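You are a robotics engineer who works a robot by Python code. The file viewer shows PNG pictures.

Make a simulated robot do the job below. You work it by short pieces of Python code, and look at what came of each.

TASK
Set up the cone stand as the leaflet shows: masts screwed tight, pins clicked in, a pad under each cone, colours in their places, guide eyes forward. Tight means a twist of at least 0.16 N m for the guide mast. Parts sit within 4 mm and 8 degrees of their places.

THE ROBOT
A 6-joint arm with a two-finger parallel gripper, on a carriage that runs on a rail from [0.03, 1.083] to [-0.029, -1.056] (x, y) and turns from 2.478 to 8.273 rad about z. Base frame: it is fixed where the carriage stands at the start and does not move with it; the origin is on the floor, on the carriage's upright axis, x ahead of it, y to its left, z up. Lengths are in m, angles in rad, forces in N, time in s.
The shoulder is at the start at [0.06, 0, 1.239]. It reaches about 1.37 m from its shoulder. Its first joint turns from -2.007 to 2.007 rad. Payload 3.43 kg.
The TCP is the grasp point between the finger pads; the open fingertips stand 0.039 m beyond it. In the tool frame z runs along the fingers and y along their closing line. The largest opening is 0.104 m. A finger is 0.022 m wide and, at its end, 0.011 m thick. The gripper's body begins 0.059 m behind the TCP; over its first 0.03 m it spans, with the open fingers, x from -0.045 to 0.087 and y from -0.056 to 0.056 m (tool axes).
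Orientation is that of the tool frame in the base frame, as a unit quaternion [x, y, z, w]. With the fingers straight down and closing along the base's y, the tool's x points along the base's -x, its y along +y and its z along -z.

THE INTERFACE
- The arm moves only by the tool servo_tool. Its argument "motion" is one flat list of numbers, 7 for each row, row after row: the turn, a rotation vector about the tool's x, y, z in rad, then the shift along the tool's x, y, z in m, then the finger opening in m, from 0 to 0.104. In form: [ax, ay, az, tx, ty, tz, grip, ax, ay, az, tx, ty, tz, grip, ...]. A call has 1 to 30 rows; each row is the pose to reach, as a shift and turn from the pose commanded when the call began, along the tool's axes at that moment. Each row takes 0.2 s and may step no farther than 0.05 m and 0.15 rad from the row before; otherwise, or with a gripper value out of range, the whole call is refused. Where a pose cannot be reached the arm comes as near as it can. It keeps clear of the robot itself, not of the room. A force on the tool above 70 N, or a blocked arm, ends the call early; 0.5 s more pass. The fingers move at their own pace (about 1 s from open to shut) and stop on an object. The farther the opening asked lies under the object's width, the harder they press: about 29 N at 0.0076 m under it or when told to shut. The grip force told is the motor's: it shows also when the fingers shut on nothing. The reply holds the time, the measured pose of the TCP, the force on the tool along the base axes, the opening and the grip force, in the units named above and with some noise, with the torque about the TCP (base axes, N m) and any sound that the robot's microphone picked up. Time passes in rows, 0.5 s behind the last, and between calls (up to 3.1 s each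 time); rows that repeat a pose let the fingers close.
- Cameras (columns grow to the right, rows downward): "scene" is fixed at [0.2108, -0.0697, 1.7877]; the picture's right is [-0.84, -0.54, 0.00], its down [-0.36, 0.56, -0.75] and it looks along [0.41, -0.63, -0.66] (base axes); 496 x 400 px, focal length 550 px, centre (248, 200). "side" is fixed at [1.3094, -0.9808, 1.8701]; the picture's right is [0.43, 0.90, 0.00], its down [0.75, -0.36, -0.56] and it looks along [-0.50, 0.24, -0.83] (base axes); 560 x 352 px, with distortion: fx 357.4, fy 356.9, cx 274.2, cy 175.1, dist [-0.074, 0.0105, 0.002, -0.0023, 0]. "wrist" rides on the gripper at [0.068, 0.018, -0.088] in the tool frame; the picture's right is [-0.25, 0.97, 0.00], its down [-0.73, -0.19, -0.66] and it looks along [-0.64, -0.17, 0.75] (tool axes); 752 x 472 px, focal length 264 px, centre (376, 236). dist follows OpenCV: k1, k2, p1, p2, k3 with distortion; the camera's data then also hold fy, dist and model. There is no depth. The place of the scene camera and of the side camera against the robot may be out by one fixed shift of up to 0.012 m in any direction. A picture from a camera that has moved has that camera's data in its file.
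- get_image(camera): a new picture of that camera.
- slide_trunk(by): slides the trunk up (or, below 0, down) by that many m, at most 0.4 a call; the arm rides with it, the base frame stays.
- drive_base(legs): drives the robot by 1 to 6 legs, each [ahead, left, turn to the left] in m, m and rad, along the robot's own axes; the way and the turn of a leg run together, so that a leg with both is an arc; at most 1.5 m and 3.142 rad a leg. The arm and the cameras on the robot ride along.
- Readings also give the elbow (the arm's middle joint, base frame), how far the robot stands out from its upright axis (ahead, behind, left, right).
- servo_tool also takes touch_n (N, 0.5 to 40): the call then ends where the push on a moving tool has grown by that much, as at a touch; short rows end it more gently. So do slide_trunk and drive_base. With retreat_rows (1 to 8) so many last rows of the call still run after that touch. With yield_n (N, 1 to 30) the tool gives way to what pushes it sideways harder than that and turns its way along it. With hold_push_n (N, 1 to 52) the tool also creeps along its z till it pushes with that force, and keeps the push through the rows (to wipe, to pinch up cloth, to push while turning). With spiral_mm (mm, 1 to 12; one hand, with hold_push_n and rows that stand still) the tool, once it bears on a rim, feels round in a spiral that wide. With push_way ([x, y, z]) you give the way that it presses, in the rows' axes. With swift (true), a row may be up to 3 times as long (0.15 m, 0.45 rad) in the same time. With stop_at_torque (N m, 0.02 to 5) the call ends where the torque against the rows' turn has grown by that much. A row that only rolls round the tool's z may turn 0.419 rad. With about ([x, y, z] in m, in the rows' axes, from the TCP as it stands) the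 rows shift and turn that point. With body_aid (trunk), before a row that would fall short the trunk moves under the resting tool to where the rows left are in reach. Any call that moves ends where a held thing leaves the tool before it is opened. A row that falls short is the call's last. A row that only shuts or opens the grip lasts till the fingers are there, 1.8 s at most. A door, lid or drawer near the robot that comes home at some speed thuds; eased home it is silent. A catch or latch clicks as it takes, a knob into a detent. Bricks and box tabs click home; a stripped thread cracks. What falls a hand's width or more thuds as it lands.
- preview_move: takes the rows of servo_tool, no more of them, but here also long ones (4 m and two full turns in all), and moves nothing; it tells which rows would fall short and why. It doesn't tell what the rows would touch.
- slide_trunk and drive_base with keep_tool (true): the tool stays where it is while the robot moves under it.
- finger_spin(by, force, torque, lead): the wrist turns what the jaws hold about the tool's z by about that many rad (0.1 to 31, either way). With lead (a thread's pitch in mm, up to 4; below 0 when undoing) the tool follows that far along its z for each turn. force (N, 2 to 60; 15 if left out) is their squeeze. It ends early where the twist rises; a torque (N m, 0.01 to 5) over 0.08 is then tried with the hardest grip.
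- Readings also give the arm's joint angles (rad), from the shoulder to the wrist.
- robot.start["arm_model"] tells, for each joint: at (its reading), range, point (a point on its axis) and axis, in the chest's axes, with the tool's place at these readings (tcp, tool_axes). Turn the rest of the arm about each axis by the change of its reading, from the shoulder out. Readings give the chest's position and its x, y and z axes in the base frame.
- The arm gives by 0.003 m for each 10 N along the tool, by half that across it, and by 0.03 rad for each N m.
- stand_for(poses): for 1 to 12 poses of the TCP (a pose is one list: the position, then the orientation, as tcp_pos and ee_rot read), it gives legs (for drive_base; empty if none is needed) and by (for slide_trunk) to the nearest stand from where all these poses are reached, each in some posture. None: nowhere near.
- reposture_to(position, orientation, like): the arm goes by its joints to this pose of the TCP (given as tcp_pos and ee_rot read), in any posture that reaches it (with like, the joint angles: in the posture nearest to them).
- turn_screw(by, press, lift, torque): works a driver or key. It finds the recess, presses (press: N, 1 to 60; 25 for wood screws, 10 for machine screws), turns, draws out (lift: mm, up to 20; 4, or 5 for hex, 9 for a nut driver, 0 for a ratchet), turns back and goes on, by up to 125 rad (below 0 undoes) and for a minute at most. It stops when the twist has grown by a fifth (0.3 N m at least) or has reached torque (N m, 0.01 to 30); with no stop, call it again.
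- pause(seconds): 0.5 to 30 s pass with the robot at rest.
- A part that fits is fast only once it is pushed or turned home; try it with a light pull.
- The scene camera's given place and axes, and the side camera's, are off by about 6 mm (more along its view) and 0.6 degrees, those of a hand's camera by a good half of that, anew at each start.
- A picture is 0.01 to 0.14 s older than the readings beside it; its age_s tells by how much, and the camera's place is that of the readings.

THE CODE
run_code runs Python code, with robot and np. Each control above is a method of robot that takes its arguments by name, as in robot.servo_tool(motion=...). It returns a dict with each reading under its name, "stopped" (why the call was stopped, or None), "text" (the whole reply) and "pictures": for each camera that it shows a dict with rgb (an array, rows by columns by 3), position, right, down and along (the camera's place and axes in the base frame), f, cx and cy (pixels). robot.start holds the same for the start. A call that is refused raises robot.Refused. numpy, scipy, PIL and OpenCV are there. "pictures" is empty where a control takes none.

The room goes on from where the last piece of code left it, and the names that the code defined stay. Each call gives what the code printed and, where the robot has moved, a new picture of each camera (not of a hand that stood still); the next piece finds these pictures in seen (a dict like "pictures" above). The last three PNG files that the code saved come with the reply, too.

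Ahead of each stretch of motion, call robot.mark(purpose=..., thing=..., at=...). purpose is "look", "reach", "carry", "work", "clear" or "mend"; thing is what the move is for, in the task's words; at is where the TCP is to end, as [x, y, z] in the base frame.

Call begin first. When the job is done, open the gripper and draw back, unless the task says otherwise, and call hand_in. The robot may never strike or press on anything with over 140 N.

Request:
begin()

```text
The code runs in /workdir/runs/start0.
t: 0.0
tcp_pos: [0.6722, -0.0589, 1.1838]
ee_rot: [0.0, 1.0, 0.0, 0.0]
contact_force: [0.2, 0.0, 0.5]
wrist_torque: [0.01, -0.02, 0.01]
width: 0.104
finger_force: 0.1
joint angles: [0.096, 0.543, 0.0, 2.208, 0.0, 0.391, -0.096]
elbow: [0.4535, -0.0354, 1.806]
trunk travel left (down, up): [-0.854, 0.136]
robot x, y, heading: [-0.0012, 0.0019, -0.002]
stands out: [0.733, 0.3, 1.317, 1.29]
chest position: [-0.0002, 0.0004, 1.2378]
chest axes: [[1.0, 0.0, 0.0], [0.0, 1.0, 0.0], [0.0, 0.0, 1.0]]
at 0 s; pictures: scene, wrist, side
```

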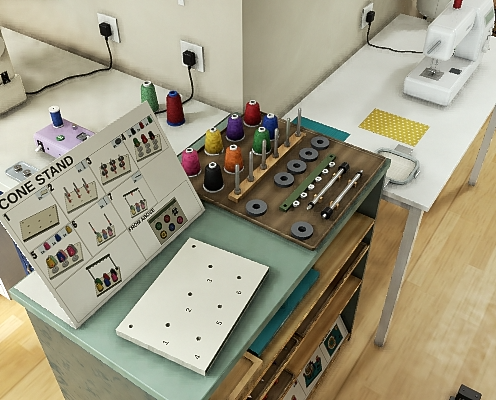

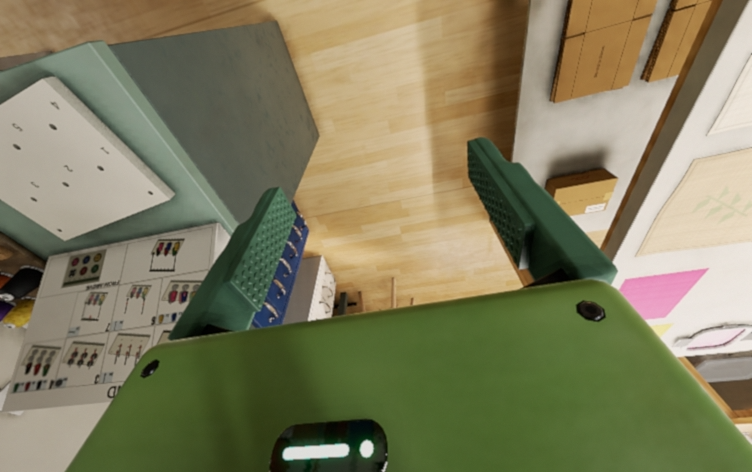

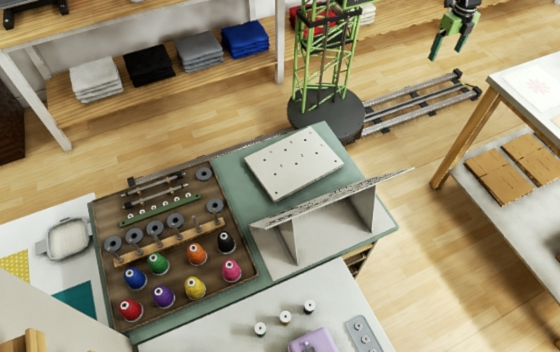

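```python
import cv2, json
from PIL import Image
S=robot.start
print({k:v for k,v in S.items() if k not in('pictures',)})
for k,p in S['pictures'].items():
    print(k,{a:b for a,b in p.items() if a!='rgb'})
def crop(img,x0,y0,x1,y1,s,name):
    c=img[y0:y1,x0:x1]
    c=cv2.resize(c,None,fx=s,fy=s,interpolation=cv2.INTER_CUBIC)
    Image.fromarray(c).save(name)
sc=S['pictures']['scene']['rgb']
crop(sc,0,90,220,340,5,'a.png')
crop(sc,160,80,400,260,5,'b.png')
crop(S['pictures']['wrist']['rgb'],0,210,240,420,5,'c.png')
```

```text
{'stopped': None, 'text': 't: 0.0\ntcp_pos: [0.6722, -0.0589, 1.1838]\nee_rot: [0.0, 1.0, 0.0, 0.0]\ncontact_force: [0.2, 0.0, 0.5]\nwrist_torque: [0.01, -0.02, 0.01]\nwidth: 0.104\nfinger_force: 0.1\njoint angles: [0.096, 0.543, 0.0, 2.208, 0.0, 0.391, -0.096]\nelbow: [0.4535, -0.0354, 1.806]\ntrunk travel left (down, up): [-0.854, 0.136]\nrobot x, y, heading: [-0.0012, 0.0019, -0.002]\nstands out: [0.733, 0.3, 1.317, 1.29]\nchest position: [-0.0002, 0.0004, 1.2378]\nchest axes: [[1.0, 0.0, 0.0], [0.0, 1.0, 0.0], [0.0, 0.0, 1.0]]', 't': 0.0, 'tcp_pos': [0.6722, -0.0589, 1.1838], 'ee_rot': [0.0, 1.0, 0.0, 0.0], 'contact_force': [0.2, 0.0, 0.5], 'wrist_torque': [0.01, -0.02, 0.01], 'width': 0.104, 'finger_force': 0.1, 'joint angles': [0.096, 0.543, 0.0, 2.208, 0.0, 0.391, -0.096], 'elbow': [0.4535, -0.0354, 1.806], 'trunk travel left (down, up)': [-0.854, 0.136], 'robot x, y, heading': [-0.0012, 0.0019, -0.002], 'stands out': [0.733, 0.3, 1.317, 1.29], 'chest position': [-0.0002, 0.0004, 1.2378], 'chest axes': [[1.0, 0.0, 0.0], [0.0, 1.0, 0.0], [0.0, 0.0, 1.0]], 'arm_model': {'at': [0.09652, 0.54297, 0.0, 2.20732, 0.0, 0.39148, -0.09669], 'range': [[-1.95477, 1.95477], [-0.31416, 2.70526], [0.0, 0.0], [0.03491, 2.56563], [-2.86234, 2.86234], [-2.00713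, 2.00713], [-3.00197, 3.00197]], 'point': [[0.06, 0.0, -0.1], [0.06, 0.0, 0.0], [0.1664, -0.0103, 0.1772], [0.4544, -0.0382, 0.5668], [0.553, -0.0478, 0.4485], [0.6717, -0.0593, 0.1593], [0.6717, -0.0593, 0.0893]], 'axis': [[0.0, 0.0, -1.0], [0.0964, 0.9953, 0.0], [0.0, 0.0, 0.0], [0.0964, 0.9953, 0.0], [0.3797, -0.0368, -0.9244], [0.0965, 0.9953, 0.0], [0.0, 0.0, -1.0]], 'slides': [False, False, False, False, False, False, False], 'tcp': [0.6717, -0.0593, -0.0552], 'tool_axes': [[-1.0, 0.0, 0.0], [0.0, 1.0, 0.0], [0.0, 0.0, -1.0]]}}
scene {'position': array([ 0.2108, -0.0697,  1.7877]), 'right': array([-0.8387, -0.5447,  0.    ]), 'down': array([-0.361 ,  0.5559, -0.7487]), 'along': array([ 0.4078, -0.6279, -0.6629]), 'f': 549.5, 'cx': 248.0, 'cy': 200.0, 'age_s': 0.037}
wrist {'position': array([ 0.6053, -0.0404,  1.2714]), 'right': array([2.534e-01, 9.674e-01, 1.000e-04]), 'down': array([ 0.7294, -0.1912,  0.6569]), 'along': array([ 0.6355, -0.1664, -0.754 ]), 'f': 263.6, 'cx': 376.0, 'cy': 236.0, 'age_s': 0.017}
side {'position': array([ 1.3094, -0.9808,  1.8701]), 'right': array([0.4299, 0.9029, 0.    ]), 'down': array([ 0.7486, -0.3565, -0.5591]), 'along': array([-0.5048,  0.2404, -0.8291]), 'f': 357.4, 'cx': 274.2, 'cy': 175.1, 'fy': 356.9, 'dist': array([-0.074 ,  0.0105,  0.002 , -0.0023,  0.    ]), 'model': 'radial', 'age_s': 0.017}
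at 0 s; pictures: a.png, b.png, c.png
```

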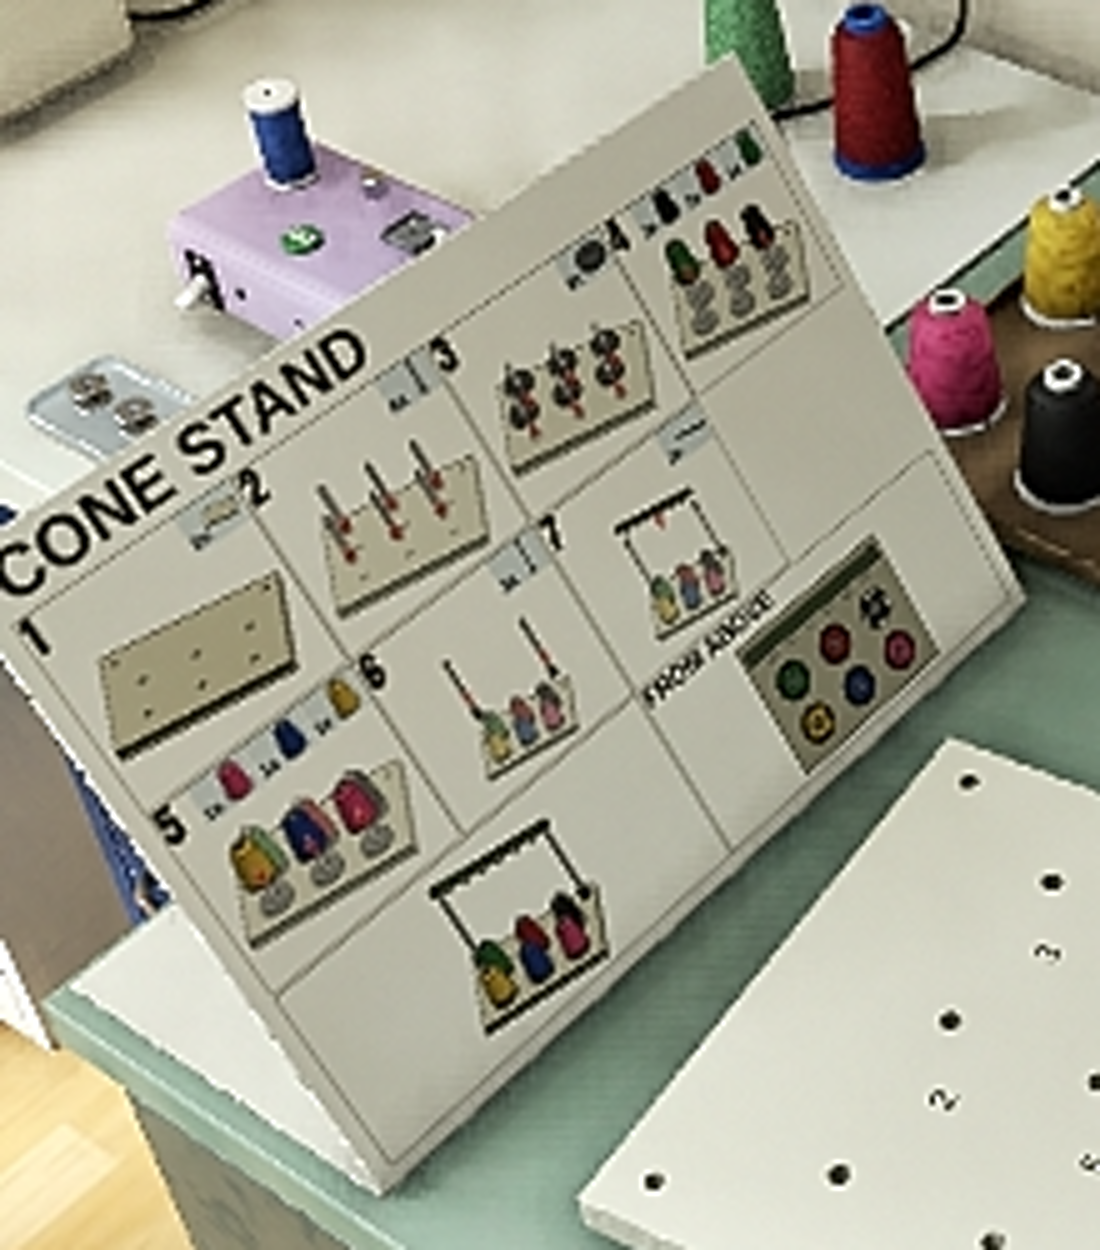

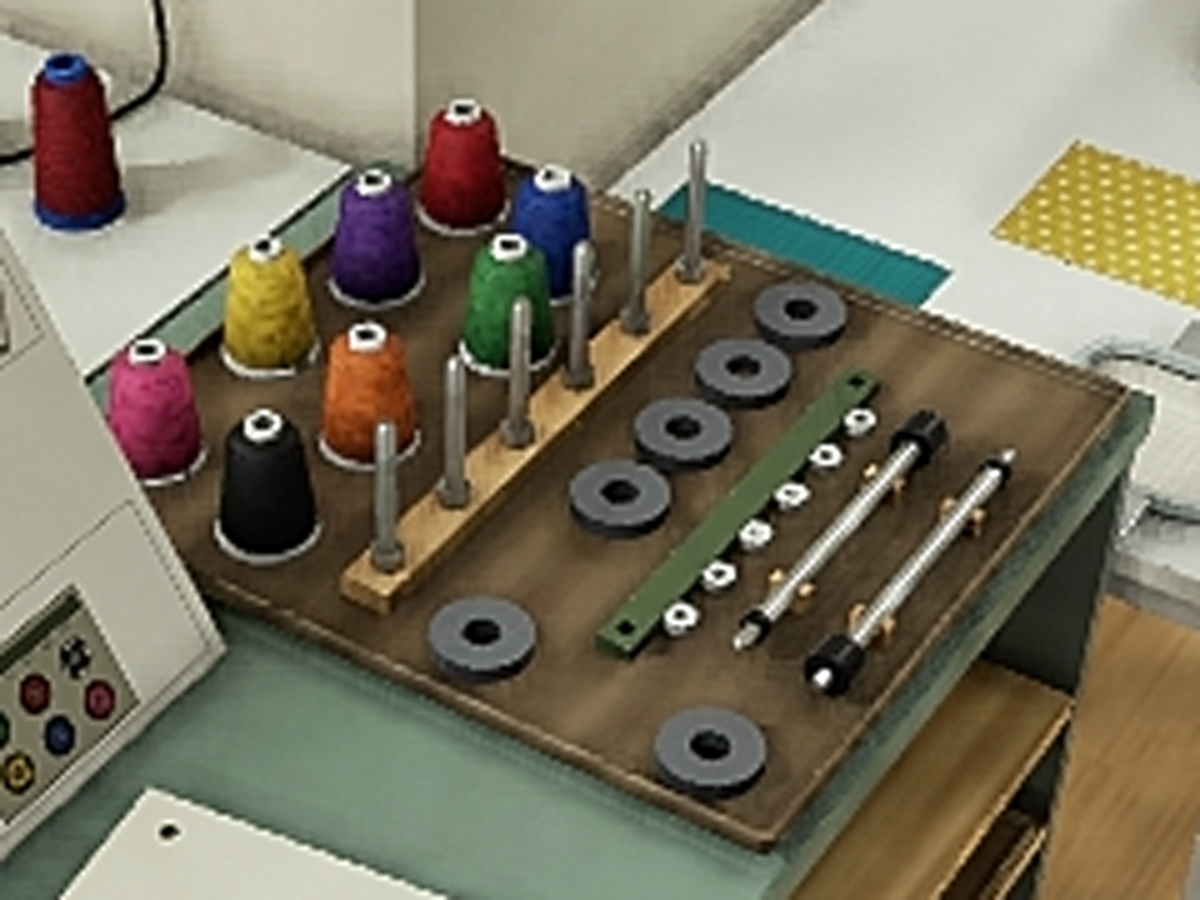

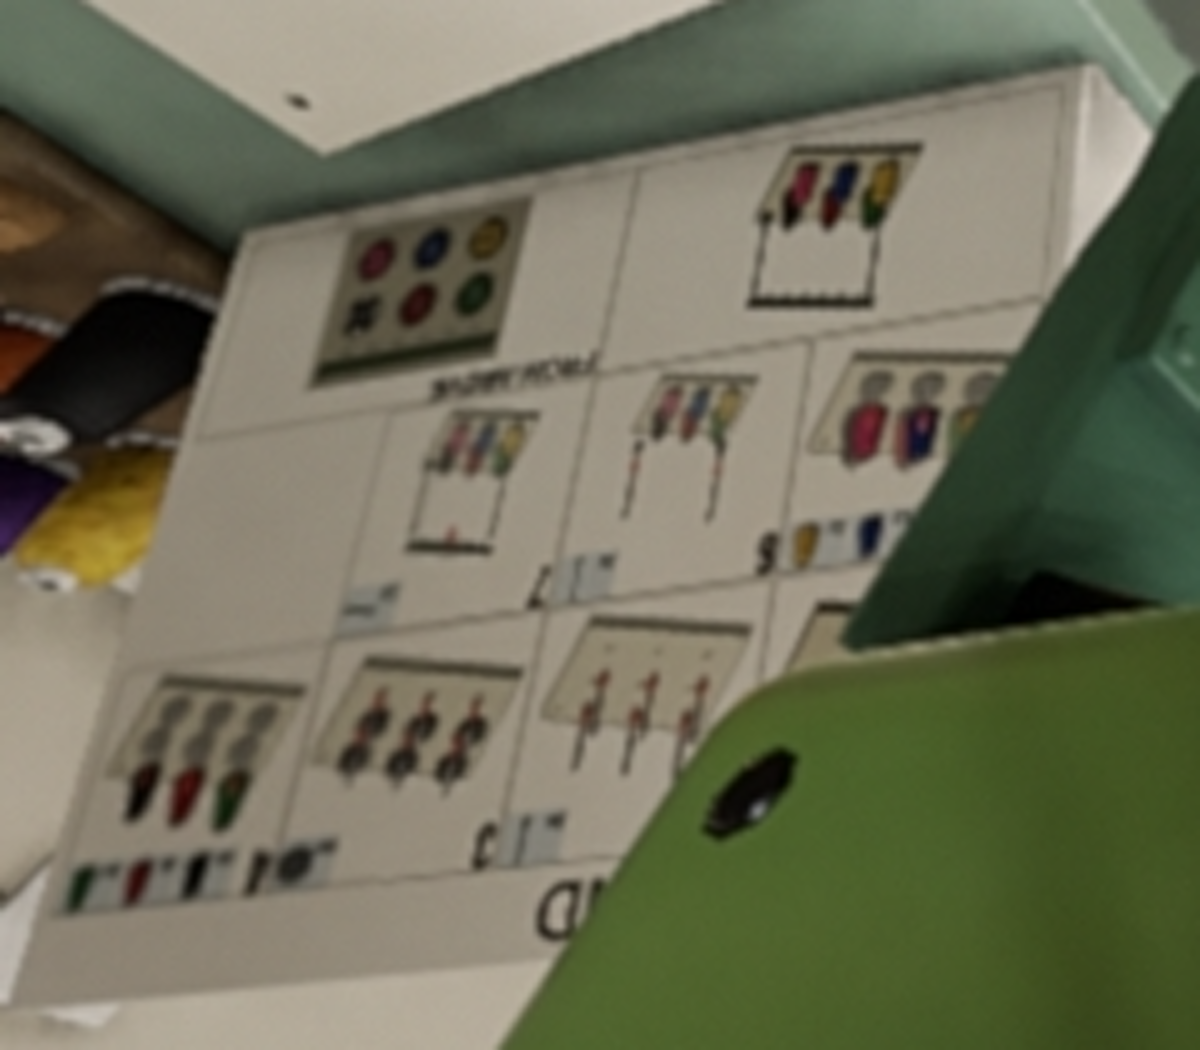

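```python
from scipy.spatial.transform import Rotation as Rot
def avgimg(cam,n=8):
    ims=[];p=None
    for i in range(n):
        r=robot.get_image(camera=cam); p=r['pictures'][cam]; ims.append(p['rgb'].astype(np.float32))
    p=dict(p); p['rgb']=np.clip(np.mean(ims,0),0,255).astype(np.uint8); p['t']=r.get('t')
    return p
SC=avgimg('scene'); SD=avgimg('side'); W0=avgimg('wrist',4)
print(SC['t'],SD['t'],W0['t'])
def cropg(img,x0,y0,x1,y1,s,name,step=10,grid=True):
    c=img[y0:y1,x0:x1]
    c=cv2.resize(c,None,fx=s,fy=s,interpolation=cv2.INTER_CUBIC).copy()
    if grid:
        for x in range((x0+step-1)//step*step,x1,step):
            X=int((x-x0+0.5)*s); cv2.line(c,(X,0),(X,8),(255,0,0),1); cv2.putText(c,str(x),(X-10,20),0,0.35,(255,0,0),1)
        for y in range((y0+step-1)//step*step,y1,step):
            Y=int((y-y0+0.5)*s); cv2.line(c,(0,Y),(8,Y),(255,0,0),1); cv2.putText(c,str(y),(10,Y+4),0,0.35,(255,0,0),1)
    Image.fromarray(c).save(name)
cropg(SD['rgb'],80,150,270,340,6,'a.png')
cropg(SD['rgb'],220,110,420,290,6,'b.png')
cropg(SC['rgb'],100,225,290,390,6,'c.png')
```

```text
None None None
at 0 s; pictures: a.png, b.png, c.png
```

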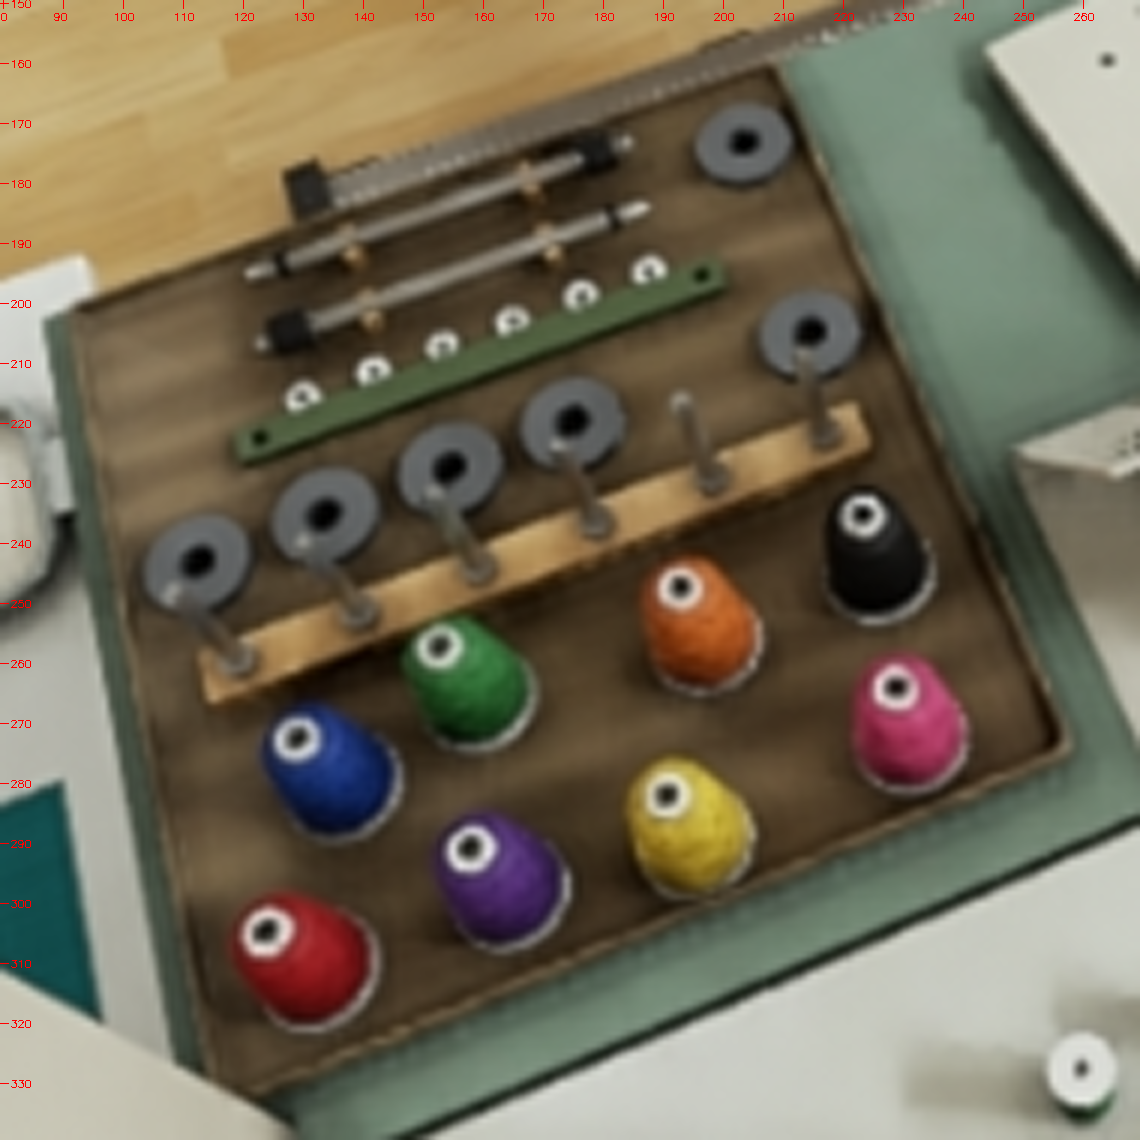

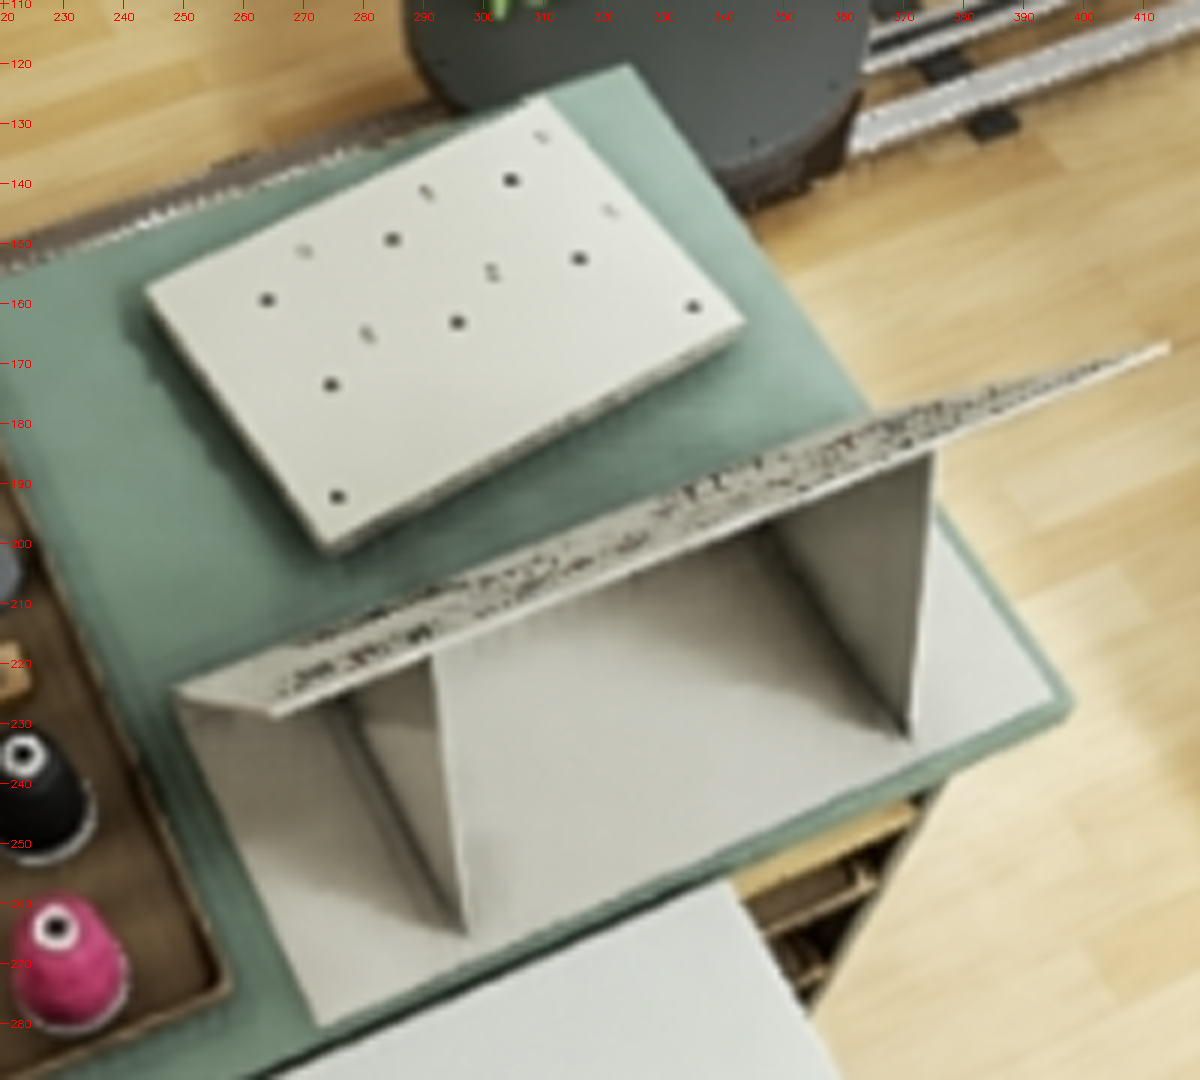

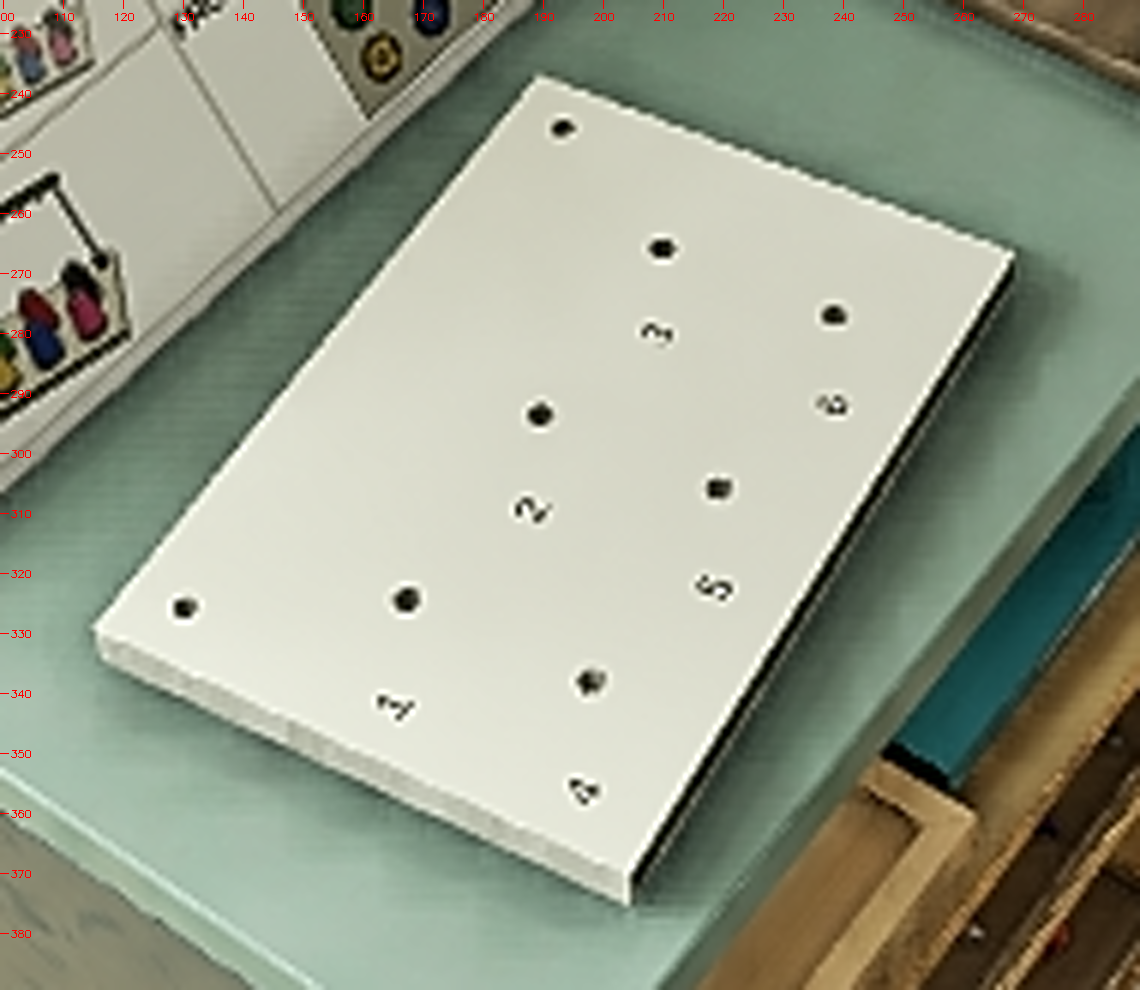

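```python
from scipy.optimize import least_squares
def camR(p): return np.array([p['right'],p['down'],p['along']],float)
def KD(p):
    K=np.array([[p['f'],0,p['cx']],[0,p.get('fy',p['f']),p['cy']],[0,0,1.]])
    return K,np.array(p.get('dist',np.zeros(5)),float)
def proj(p,X):
    X=np.atleast_2d(np.array(X,float)); c=(X-p['position'])@camR(p).T
    K,D=KD(p); x=c[:,0]/c[:,2]; y=c[:,1]/c[:,2]; r2=x*x+y*y
    k=1+D[0]*r2+D[1]*r2**2+D[4]*r2**3
    xd=x*k+2*D[2]*x*y+D[3]*(r2+2*x*x); yd=y*k+D[2]*(r2+2*y*y)+2*D[3]*x*y
    return np.stack([K[0,0]*xd+K[0,2],K[1,1]*yd+K[1,2]],1)
def ray(p,uv):
    K,D=KD(p); n=cv2.undistortPoints(np.array(uv,float).reshape(1,1,2),K,D).ravel()
    d=np.linalg.solve(camR(p),np.array([n[0],n[1],1.])); return d/np.linalg.norm(d)
def onz(p,uv,z):
    d=ray(p,uv); return p['position']+d*(z-p['position'][2])/d[2]
def tri(obs):
    A=np.zeros((3,3));b=np.zeros(3)
    for p,uv in obs:
        d=ray(p,uv); M=np.eye(3)-np.outer(d,d); A+=M; b+=M@p['position']
    X=np.linalg.solve(A,b)
    return X,[np.round(proj(p,X)[0]-uv,1) for p,uv in obs]
def darkc(img,uv,r=4,bright=False):
    g=img.astype(float).mean(2)
    if bright: g=255-g
    u,v=uv
    for it in range(3):
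        x0,y0=int(round(u)),int(round(v))
        w=g[y0-r:y0+r+1,x0-r:x0+r+1]; yy,xx=np.mgrid[y0-r:y0+r+1,x0-r:x0+r+1]
        m=(xx-u)**2+(yy-v)**2<=r*r
        hi=np.percentile(w[m],70); lo=w[m].min()
        ww=np.clip(hi-0.25*(hi-lo)-w,0,None)*m
        u,v=(ww*xx).sum()/ww.sum(),(ww*yy).sum()/ww.sum()
    return np.array([u,v])
np.set_printoptions(precision=4,suppress=True,linewidth=150)
F={ 'h1':((167,324),(316,152.5)),'h2':((189.5,293.5),(295.7,163)),'h3':((210,265.7),(274.6,173.5)),
'h4':((198,338),(304.6,139.4)),'h5':((219.3,305.7),(284.8,149.3)),'h6':((238.5,277),(264,159.4)),
'mL':((130.3,325.7),(335,160.5)),'mR':((193.3,245.7),(275.7,192)),
'pad1':((256,206),(214.6,204.5)),'pad0':((301.5,228.5),(203.5,173)),'pad2':((283.3,178),(175,219.5)),'pad3':((296,165),(154.4,227.3)),'pad4':((308,153),(133.5,235)),'pad5':((319.5,141.5),(112.5,243)),
'black':((212,164.3),(223.3,235)),'pink':((189,149.7),(229,264)),'yellow':((212.5,129),(190.6,282)),'orange':((232.7,146.5),(193,247)),'purple':((234.3,115.6),(158,290.6)),'red':((252,101.6),(123.8,304.5)),'blue':((270,115),(129,272.4)),'green':((261.3,128.5),(152.7,257)),
'barA':((284.6,205),(196.5,195)),'barB':((331,156),(122.8,222.5))}
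P0={};OBS={}
for k,(a,b) in F.items():
    a=darkc(SC['rgb'],a,3 if k[0] not in 'p' or k=='pink' or k=='purple' else 5); b=darkc(SD['rgb'],b,3)
    OBS[k]=(a,b)
    X,e=tri([(SC,a),(SD,b)]); P0[k]=X; print(k,a.round(1),b.round(1),X,e)
for k,(a,b) in {'pin1':((236.7,165),(213.3,209)),'pin2':((250.6,151.6),(193,216.3)),'pin3':((263.5,140),(172.4,224)),'pin4':((276,128.6),(151.4,231.6)),'pin5':((288,118.4),(129.8,239.6)),'pin6':((299,108.5),(108,248)),
 'pin1b':((237,190.5),(217,221)),'pin6b':((297.3,133),(119,259)),
 'mAtip':((308,208),(187,184)),'mAend':((346,163),(122.5,206.7)),'mBtip':((361.5,170.5),(121,195)),'mBend':((324,215.5),(184.6,173)),
 'c1':((115.5,329),(343.5,163)),'c2':((189.3,237),(274.3,200.5)),'c3':((268.5,266.7),(243.3,157.6)),'c4':((204.5,370.5),(310,125.5)),
 'lf1':((146,101),(265,228.5)),'lf2':((204.5,210),(248,224.5))}.items():
    X,e=tri([(SC,a),(SD,b)]); P0[k]=X; print(k,X,e)
```

```text
h1 [167.3 324.6] [316.1 152.6] [ 0.6928 -0.525   0.8922] [array([ 0.9, -0.2]), array([0.5, 0.1])]
h2 [189.5 293.7] [295.8 163.3] [ 0.7032 -0.6095  0.892 ] [array([ 0.8, -0.3]), array([0.5, 0.1])]
h3 [209.9 266. ] [274.7 173.7] [ 0.7117 -0.6927  0.8938] [array([ 0.7, -0.3]), array([0.5, 0.1])]
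h4 [197.7 338.2] [304.7 139.6] [ 0.6241 -0.5326  0.8917] [array([ 1. , -0.3]), array([0.5, 0.1])]
h5 [219.2 306. ] [284.9 149.5] [ 0.634  -0.6167  0.8923] [array([ 0.5, -0.2]), array([0.3, 0.1])]
h6 [238.5 277.1] [264.1 159.6] [ 0.6432 -0.7004  0.8931] [array([ 0.5, -0.2]), array([0.3, 0.1])]
mL [130.2 326. ] [335.1 160.7] [ 0.751  -0.483   0.8923] [array([ 1.1, -0.3]), array([0.6, 0.1])]
mR [193.3 245.8] [275.8 192.4] [ 0.7784 -0.7209  0.8937] [array([ 0.6, -0.2]), array([0.5, 0.1])]
pad1 [255.8 206. ] [214.7 204.8] [ 0.7348 -0.9129  0.89  ] [array([ 0.4, -0.2]), array([0.3, 0.1])]
pad0 [301.5 228.9] [203.6 173.2] [ 0.6041 -0.9049  0.8884] [array([ 0.2, -0.1]), array([0.1, 0.1])]
pad2 [283.3 177.9] [175.1 219.7] [ 0.7324 -1.041   0.8914] [array([ 0.2, -0.1]), array([0.2, 0.1])]
pad3 [296.  165.1] [154.5 227.6] [ 0.7313 -1.1056  0.8914] [array([ 0.2, -0.1]), array([0.2, 0.1])]
pad4 [308.1 152.7] [133.7 235.4] [ 0.7301 -1.1699  0.8925] [array([ 0., -0.]), array([0., 0.])]
pad5 [319.4 141.4] [112.7 243.2] [ 0.7284 -1.2332  0.8929] [array([ 0., -0.]), array([0., 0.])]
black [212.2 164.1] [223.2 235.2] [ 0.8727 -0.9285  0.9507] [array([ 0.7, -0.3]), array([0.6, 0.2])]
pink [188.4 149. ] [228.9 264. ] [ 0.9587 -0.9446  0.9531] [array([ 0.8, -0.3]), array([0.8, 0.3])]
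yellow [212.5 128.7] [190.7 282. ] [ 0.9612 -1.0527  0.9528] [array([ 0.6, -0.2]), array([0.6, 0.2])]
orange [232.5 144.7] [193.  247.3] [ 0.8728 -1.017   0.956 ] [array([ 0.3, -0.2]), array([0.3, 0.1])]
purple [233.8 114.4] [157.8 290.8] [ 0.9489 -1.1364  0.9571] [array([ 0.5, -0.2]), array([0.5, 0.2])]
red [252.2 101.3] [123.8 304.7] [ 0.9459 -1.2257  0.9545] [array([ 0.4, -0.2]), array([0.5, 0.2])]
blue [268.7 114.9] [129.1 272.5] [ 0.8691 -1.1928  0.9537] [array([ 0.8, -0.5]), array([0.9, 0.4])]
green [261.4 126.8] [152.8 257.1] [ 0.8535 -1.1253  0.9568] [array([-0.,  0.]), array([-0., -0.])]
barA [284.7 205.1] [196.5 195.4] [ 0.6774 -0.9537  0.8902] [array([ 0.3, -0.2]), array([0.2, 0.1])]
barB [330.8 155.9] [122.9 222.6] [ 0.6724 -1.1909  0.8918] [array([-0.1,  0.1]), array([-0.1, -0.1])]
pin1 [ 0.7987 -0.9271  0.9799] [array([ 0.4, -0.2]), array([0.3, 0.1])]
pin2 [ 0.7978 -0.9867  0.983 ] [array([ 0.3, -0.2]), array([0.3, 0.1])]
pin3 [ 0.7967 -1.0456  0.9834] [array([ 0.4, -0.2]), array([0.4, 0.2])]
pin4 [ 0.7953 -1.1043  0.9849] [array([ 0.4, -0.2]), array([0.4, 0.2])]
pin5 [ 0.7934 -1.1637  0.9845] [array([ 0.5, -0.3]), array([0.5, 0.2])]
pin6 [ 0.7927 -1.2228  0.9844] [array([ 0.5, -0.3]), array([0.6, 0.3])]
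pin1b [ 0.7976 -0.9261  0.9014] [array([ 0.6, -0.3]), array([0.5, 0.2])]
pin6b [ 0.7927 -1.2227  0.904 ] [array([ 0.4, -0.3]), array([0.5, 0.2])]
mAtip [ 0.6237 -0.9693  0.8941] [array([-0.4,  0.2]), array([-0.3, -0.2])]
mAend [ 0.6212 -1.1782  0.8978] [array([ 0.1, -0.1]), array([0.1, 0.1])]
mBtip [ 0.5746 -1.1739  0.8955] [array([ 0.1, -0.1]), array([0.1, 0.1])]
mBend [ 0.579  -0.9639  0.8958] [array([-0.8,  0.4]), array([-0.6, -0.3])]
c1 [ 0.7709 -0.4621  0.8916] [array([ 0.9, -0.2]), array([0.5, 0.1])]
c2 [ 0.8031 -0.738   0.8937] [array([ 0.5, -0.2]), array([0.4, 0.1])]
c3 [ 0.6051 -0.7607  0.8927] [array([ 0.6, -0.3]), array([0.4, 0.2])]
c4 [ 0.5727 -0.4836  0.8912] [array([ 0.7, -0.2]), array([0.3, 0.1])]
lf1 [ 0.9863 -0.847   1.1353] [array([ 1.2, -0.3]), array([1.1, 0.3])]
lf2 [ 0.8379 -0.8431  0.8793] [array([ 0.7, -0.3]), array([0.6, 0.2])]
at 0 s; pictures: none, as the robot has not moved
```

```python
src=np.float32([[-9,203],[146,101],[204.5,210],[76,328.5]])
dst=np.float32([[0,0],[1400,0],[1400,1050],[0,1050]])
H=cv2.getPerspectiveTransform(src,dst)
SC=avgimg('scene',16)
Image.fromarray(cv2.warpPerspective(SC['rgb'],H,(1400,1050),flags=cv2.INTER_LANCZOS4)).save('a.png')
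cropg(SC['rgb'],270,145,380,235,12,'b.png')
cropg(SC['rgb'],220,100,320,210,11,'c.png')
```

```text
at 0 s; pictures: a.png, b.png, c.png
```

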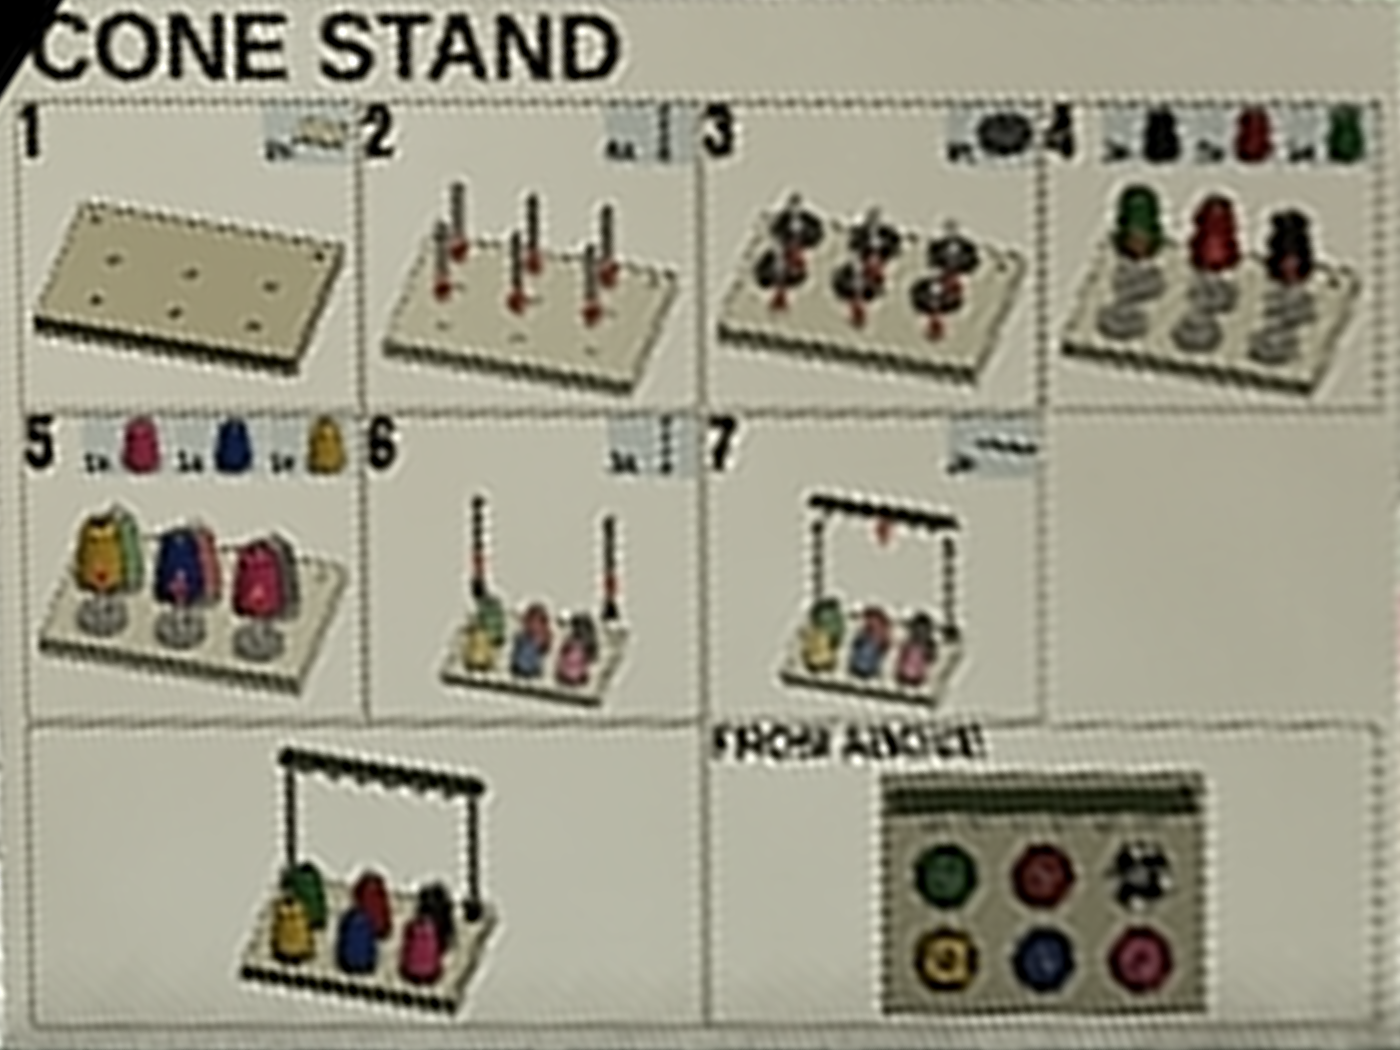

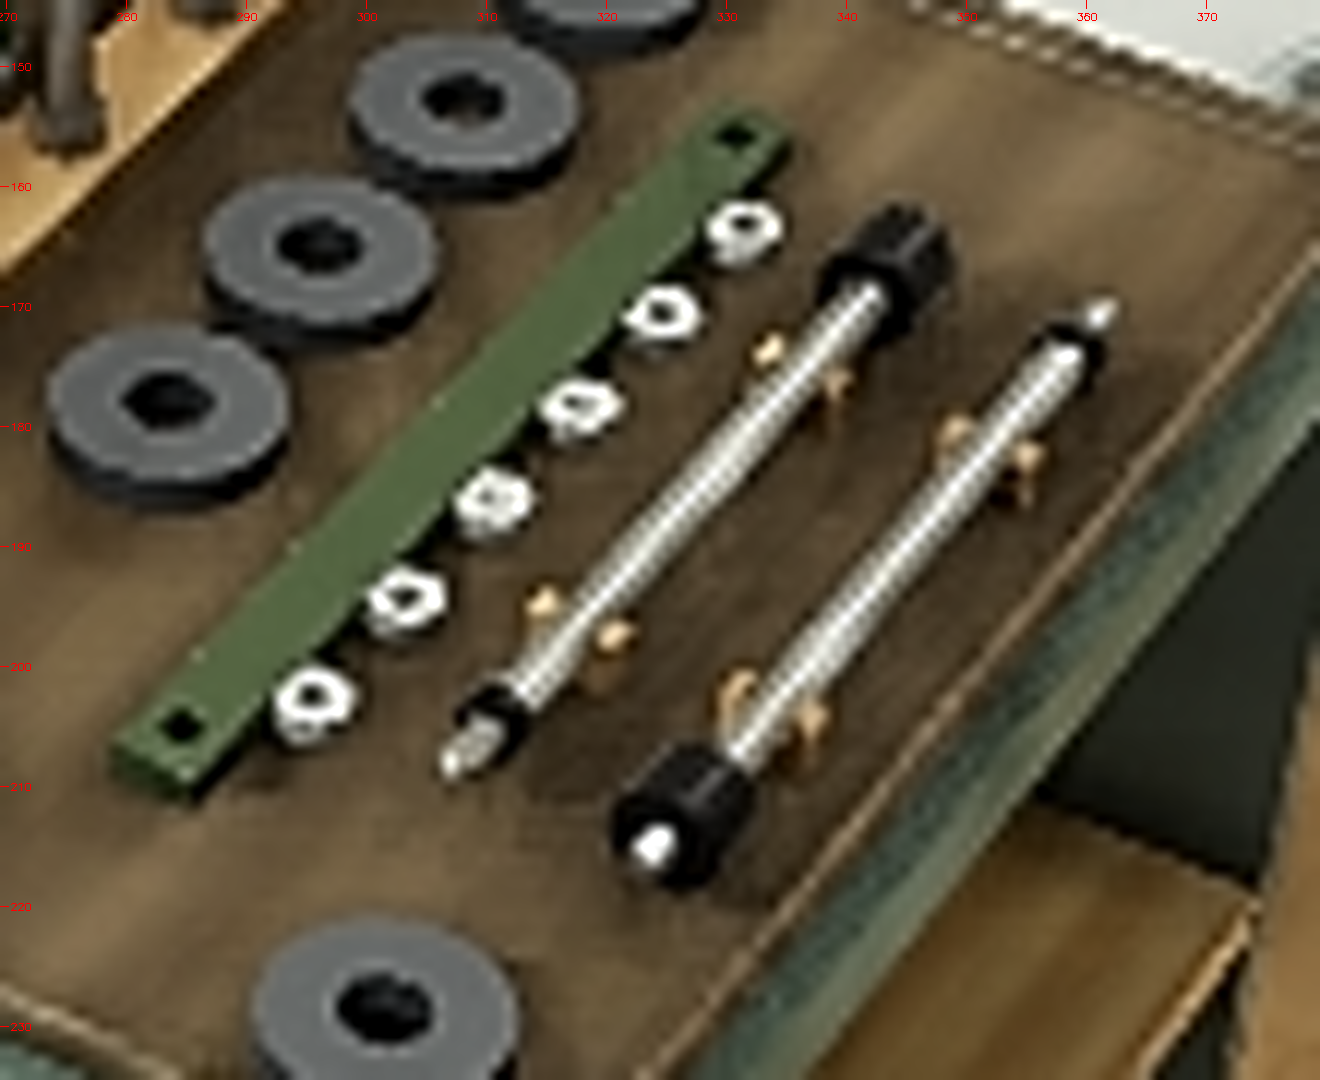

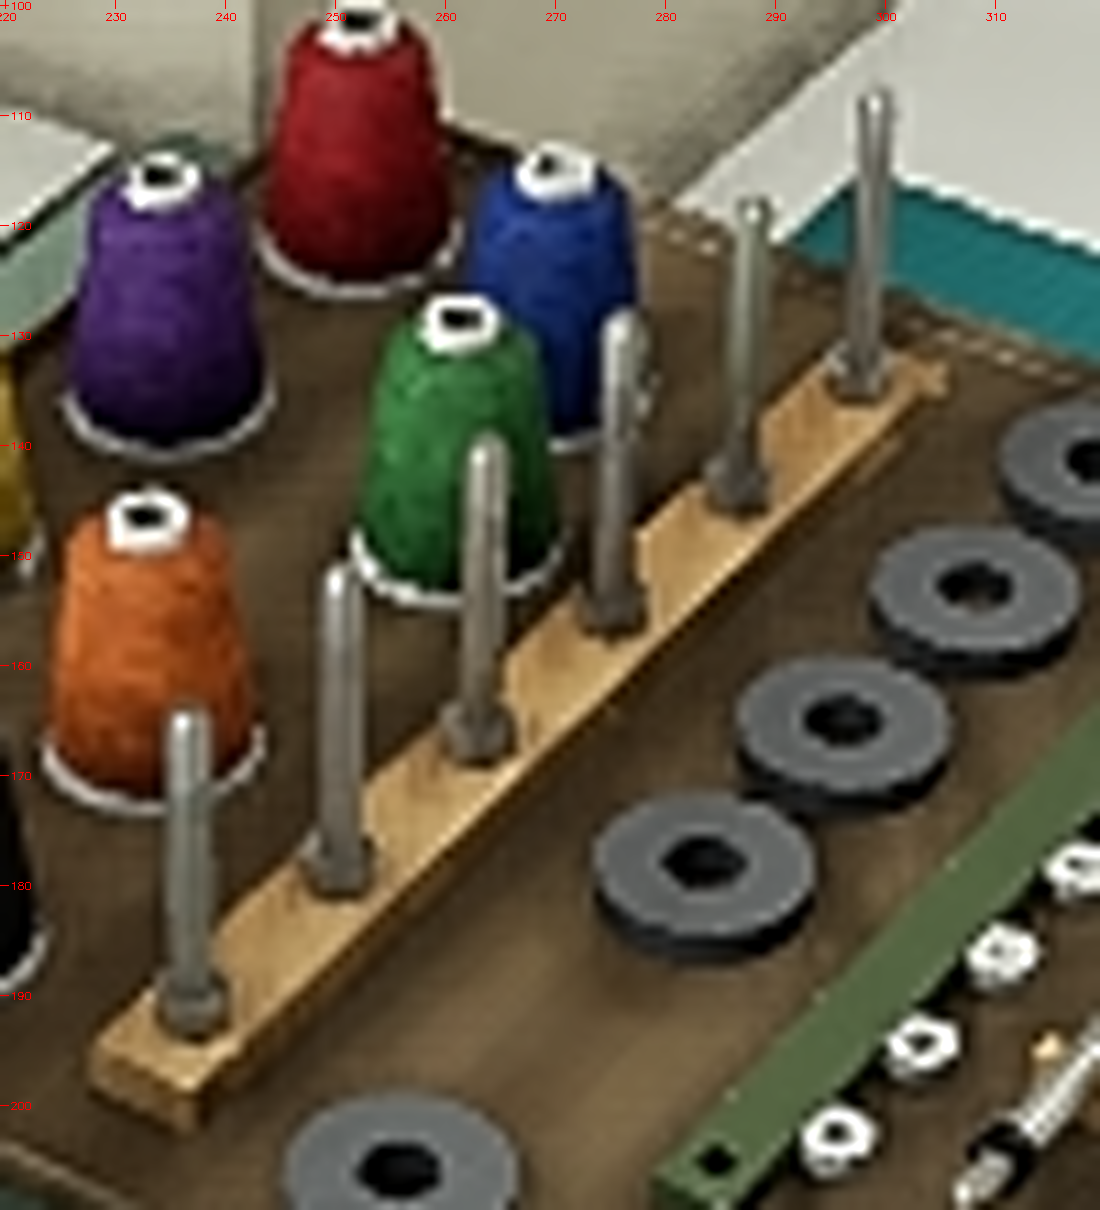

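```python
r=robot.get_image(camera='wrist'); print({k:v for k,v in r.items() if k!='pictures'})
ps=[robot.get_image(camera='wrist')['pictures']['wrist'] for i in range(6)]
for p in ps: print(p['position'],p['right'],p['down'],p['along'],p['age_s'])
cropg(W0['rgb'],150,120,640,360,3,'a.png',step=20)
cropg(SD['rgb'],410,0,500,80,10,'b.png')
# wrist camera in tool frame
R0=Rot.from_quat(S['ee_rot']).as_matrix(); p0=np.array(S['tcp_pos'])
pw=S['pictures']['wrist']
print(R0.T@(pw['position']-p0), camR(pw)@R0)
def onplane(p,uv,n,d):
    v=ray(p,uv); n=np.array(n,float); return p['position']+v*(d-n@p['position'])/(n@v)
WT=dict(pw); WT['position']=R0.T@(pw['position']-p0); M=camR(pw)@R0; WT['right'],WT['down'],WT['along']=M
for uv in [(468,141),(469,175),(522,268),(529,232)]: print(uv,onplane(WT,uv,[0,1,0],0.052))
for uv in [(280,188),(296,214),(261,305),(231,274)]: print(uv,onplane(WT,uv,[0,1,0],-0.052))
poses=[[0.946,-1.226,0.96,0,1,0,0],[0.624,-0.533,0.95,0,1,0,0],[0.751,-0.483,1.12,0,1,0,0],[0.96,-0.944,1.1,0,1,0,0]]
print(robot.stand_for(poses=poses))
```

```text
{'stopped': None, 'text': 'taken', 'taken': ''}
[ 0.6053 -0.0404  1.2714] [0.2534 0.9674 0.0001] [ 0.7294 -0.1912  0.6569] [ 0.6355 -0.1664 -0.754 ] 0.017
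[ 0.6053 -0.0404  1.2714] [0.2534 0.9674 0.0001] [ 0.7294 -0.1912  0.6569] [ 0.6355 -0.1664 -0.754 ] 0.017
[ 0.6053 -0.0404  1.2714] [0.2534 0.9674 0.0001] [ 0.7294 -0.1912  0.6569] [ 0.6355 -0.1664 -0.754 ] 0.017
[ 0.6053 -0.0404  1.2714] [0.2534 0.9674 0.0001] [ 0.7294 -0.1912  0.6569] [ 0.6355 -0.1664 -0.754 ] 0.017
[ 0.6053 -0.0404  1.2714] [0.2534 0.9674 0.0001] [ 0.7294 -0.1912  0.6569] [ 0.6355 -0.1664 -0.754 ] 0.017
[ 0.6053 -0.0404  1.2714] [0.2534 0.9674 0.0001] [ 0.7294 -0.1912  0.6569] [ 0.6355 -0.1664 -0.754 ] 0.017
[ 0.0669  0.0185 -0.0876] [[-0.2534  0.9674 -0.0001]
 [-0.7294 -0.1912 -0.6569]
 [-0.6355 -0.1664  0.754 ]]
(468, 141) [0.0026 0.052  0.0506]
(469, 175) [-0.0181  0.052   0.0509]
(522, 268) [-0.0167  0.052  -0.0224]
(529, 232) [ 0.002   0.052  -0.0233]
(280, 188) [ 0.0071 -0.052   0.0397]
(296, 214) [-0.0121 -0.052   0.0408]
(261, 305) [-0.0121 -0.052  -0.0233]
(231, 274) [ 0.0085 -0.052  -0.0236]
{'stopped': None, 'text': 'legs: None\nby: None', 'legs': None, 'by': None, 'pictures': {}}
at 0 s; pictures: scene, wrist, side, a.png, b.png
```

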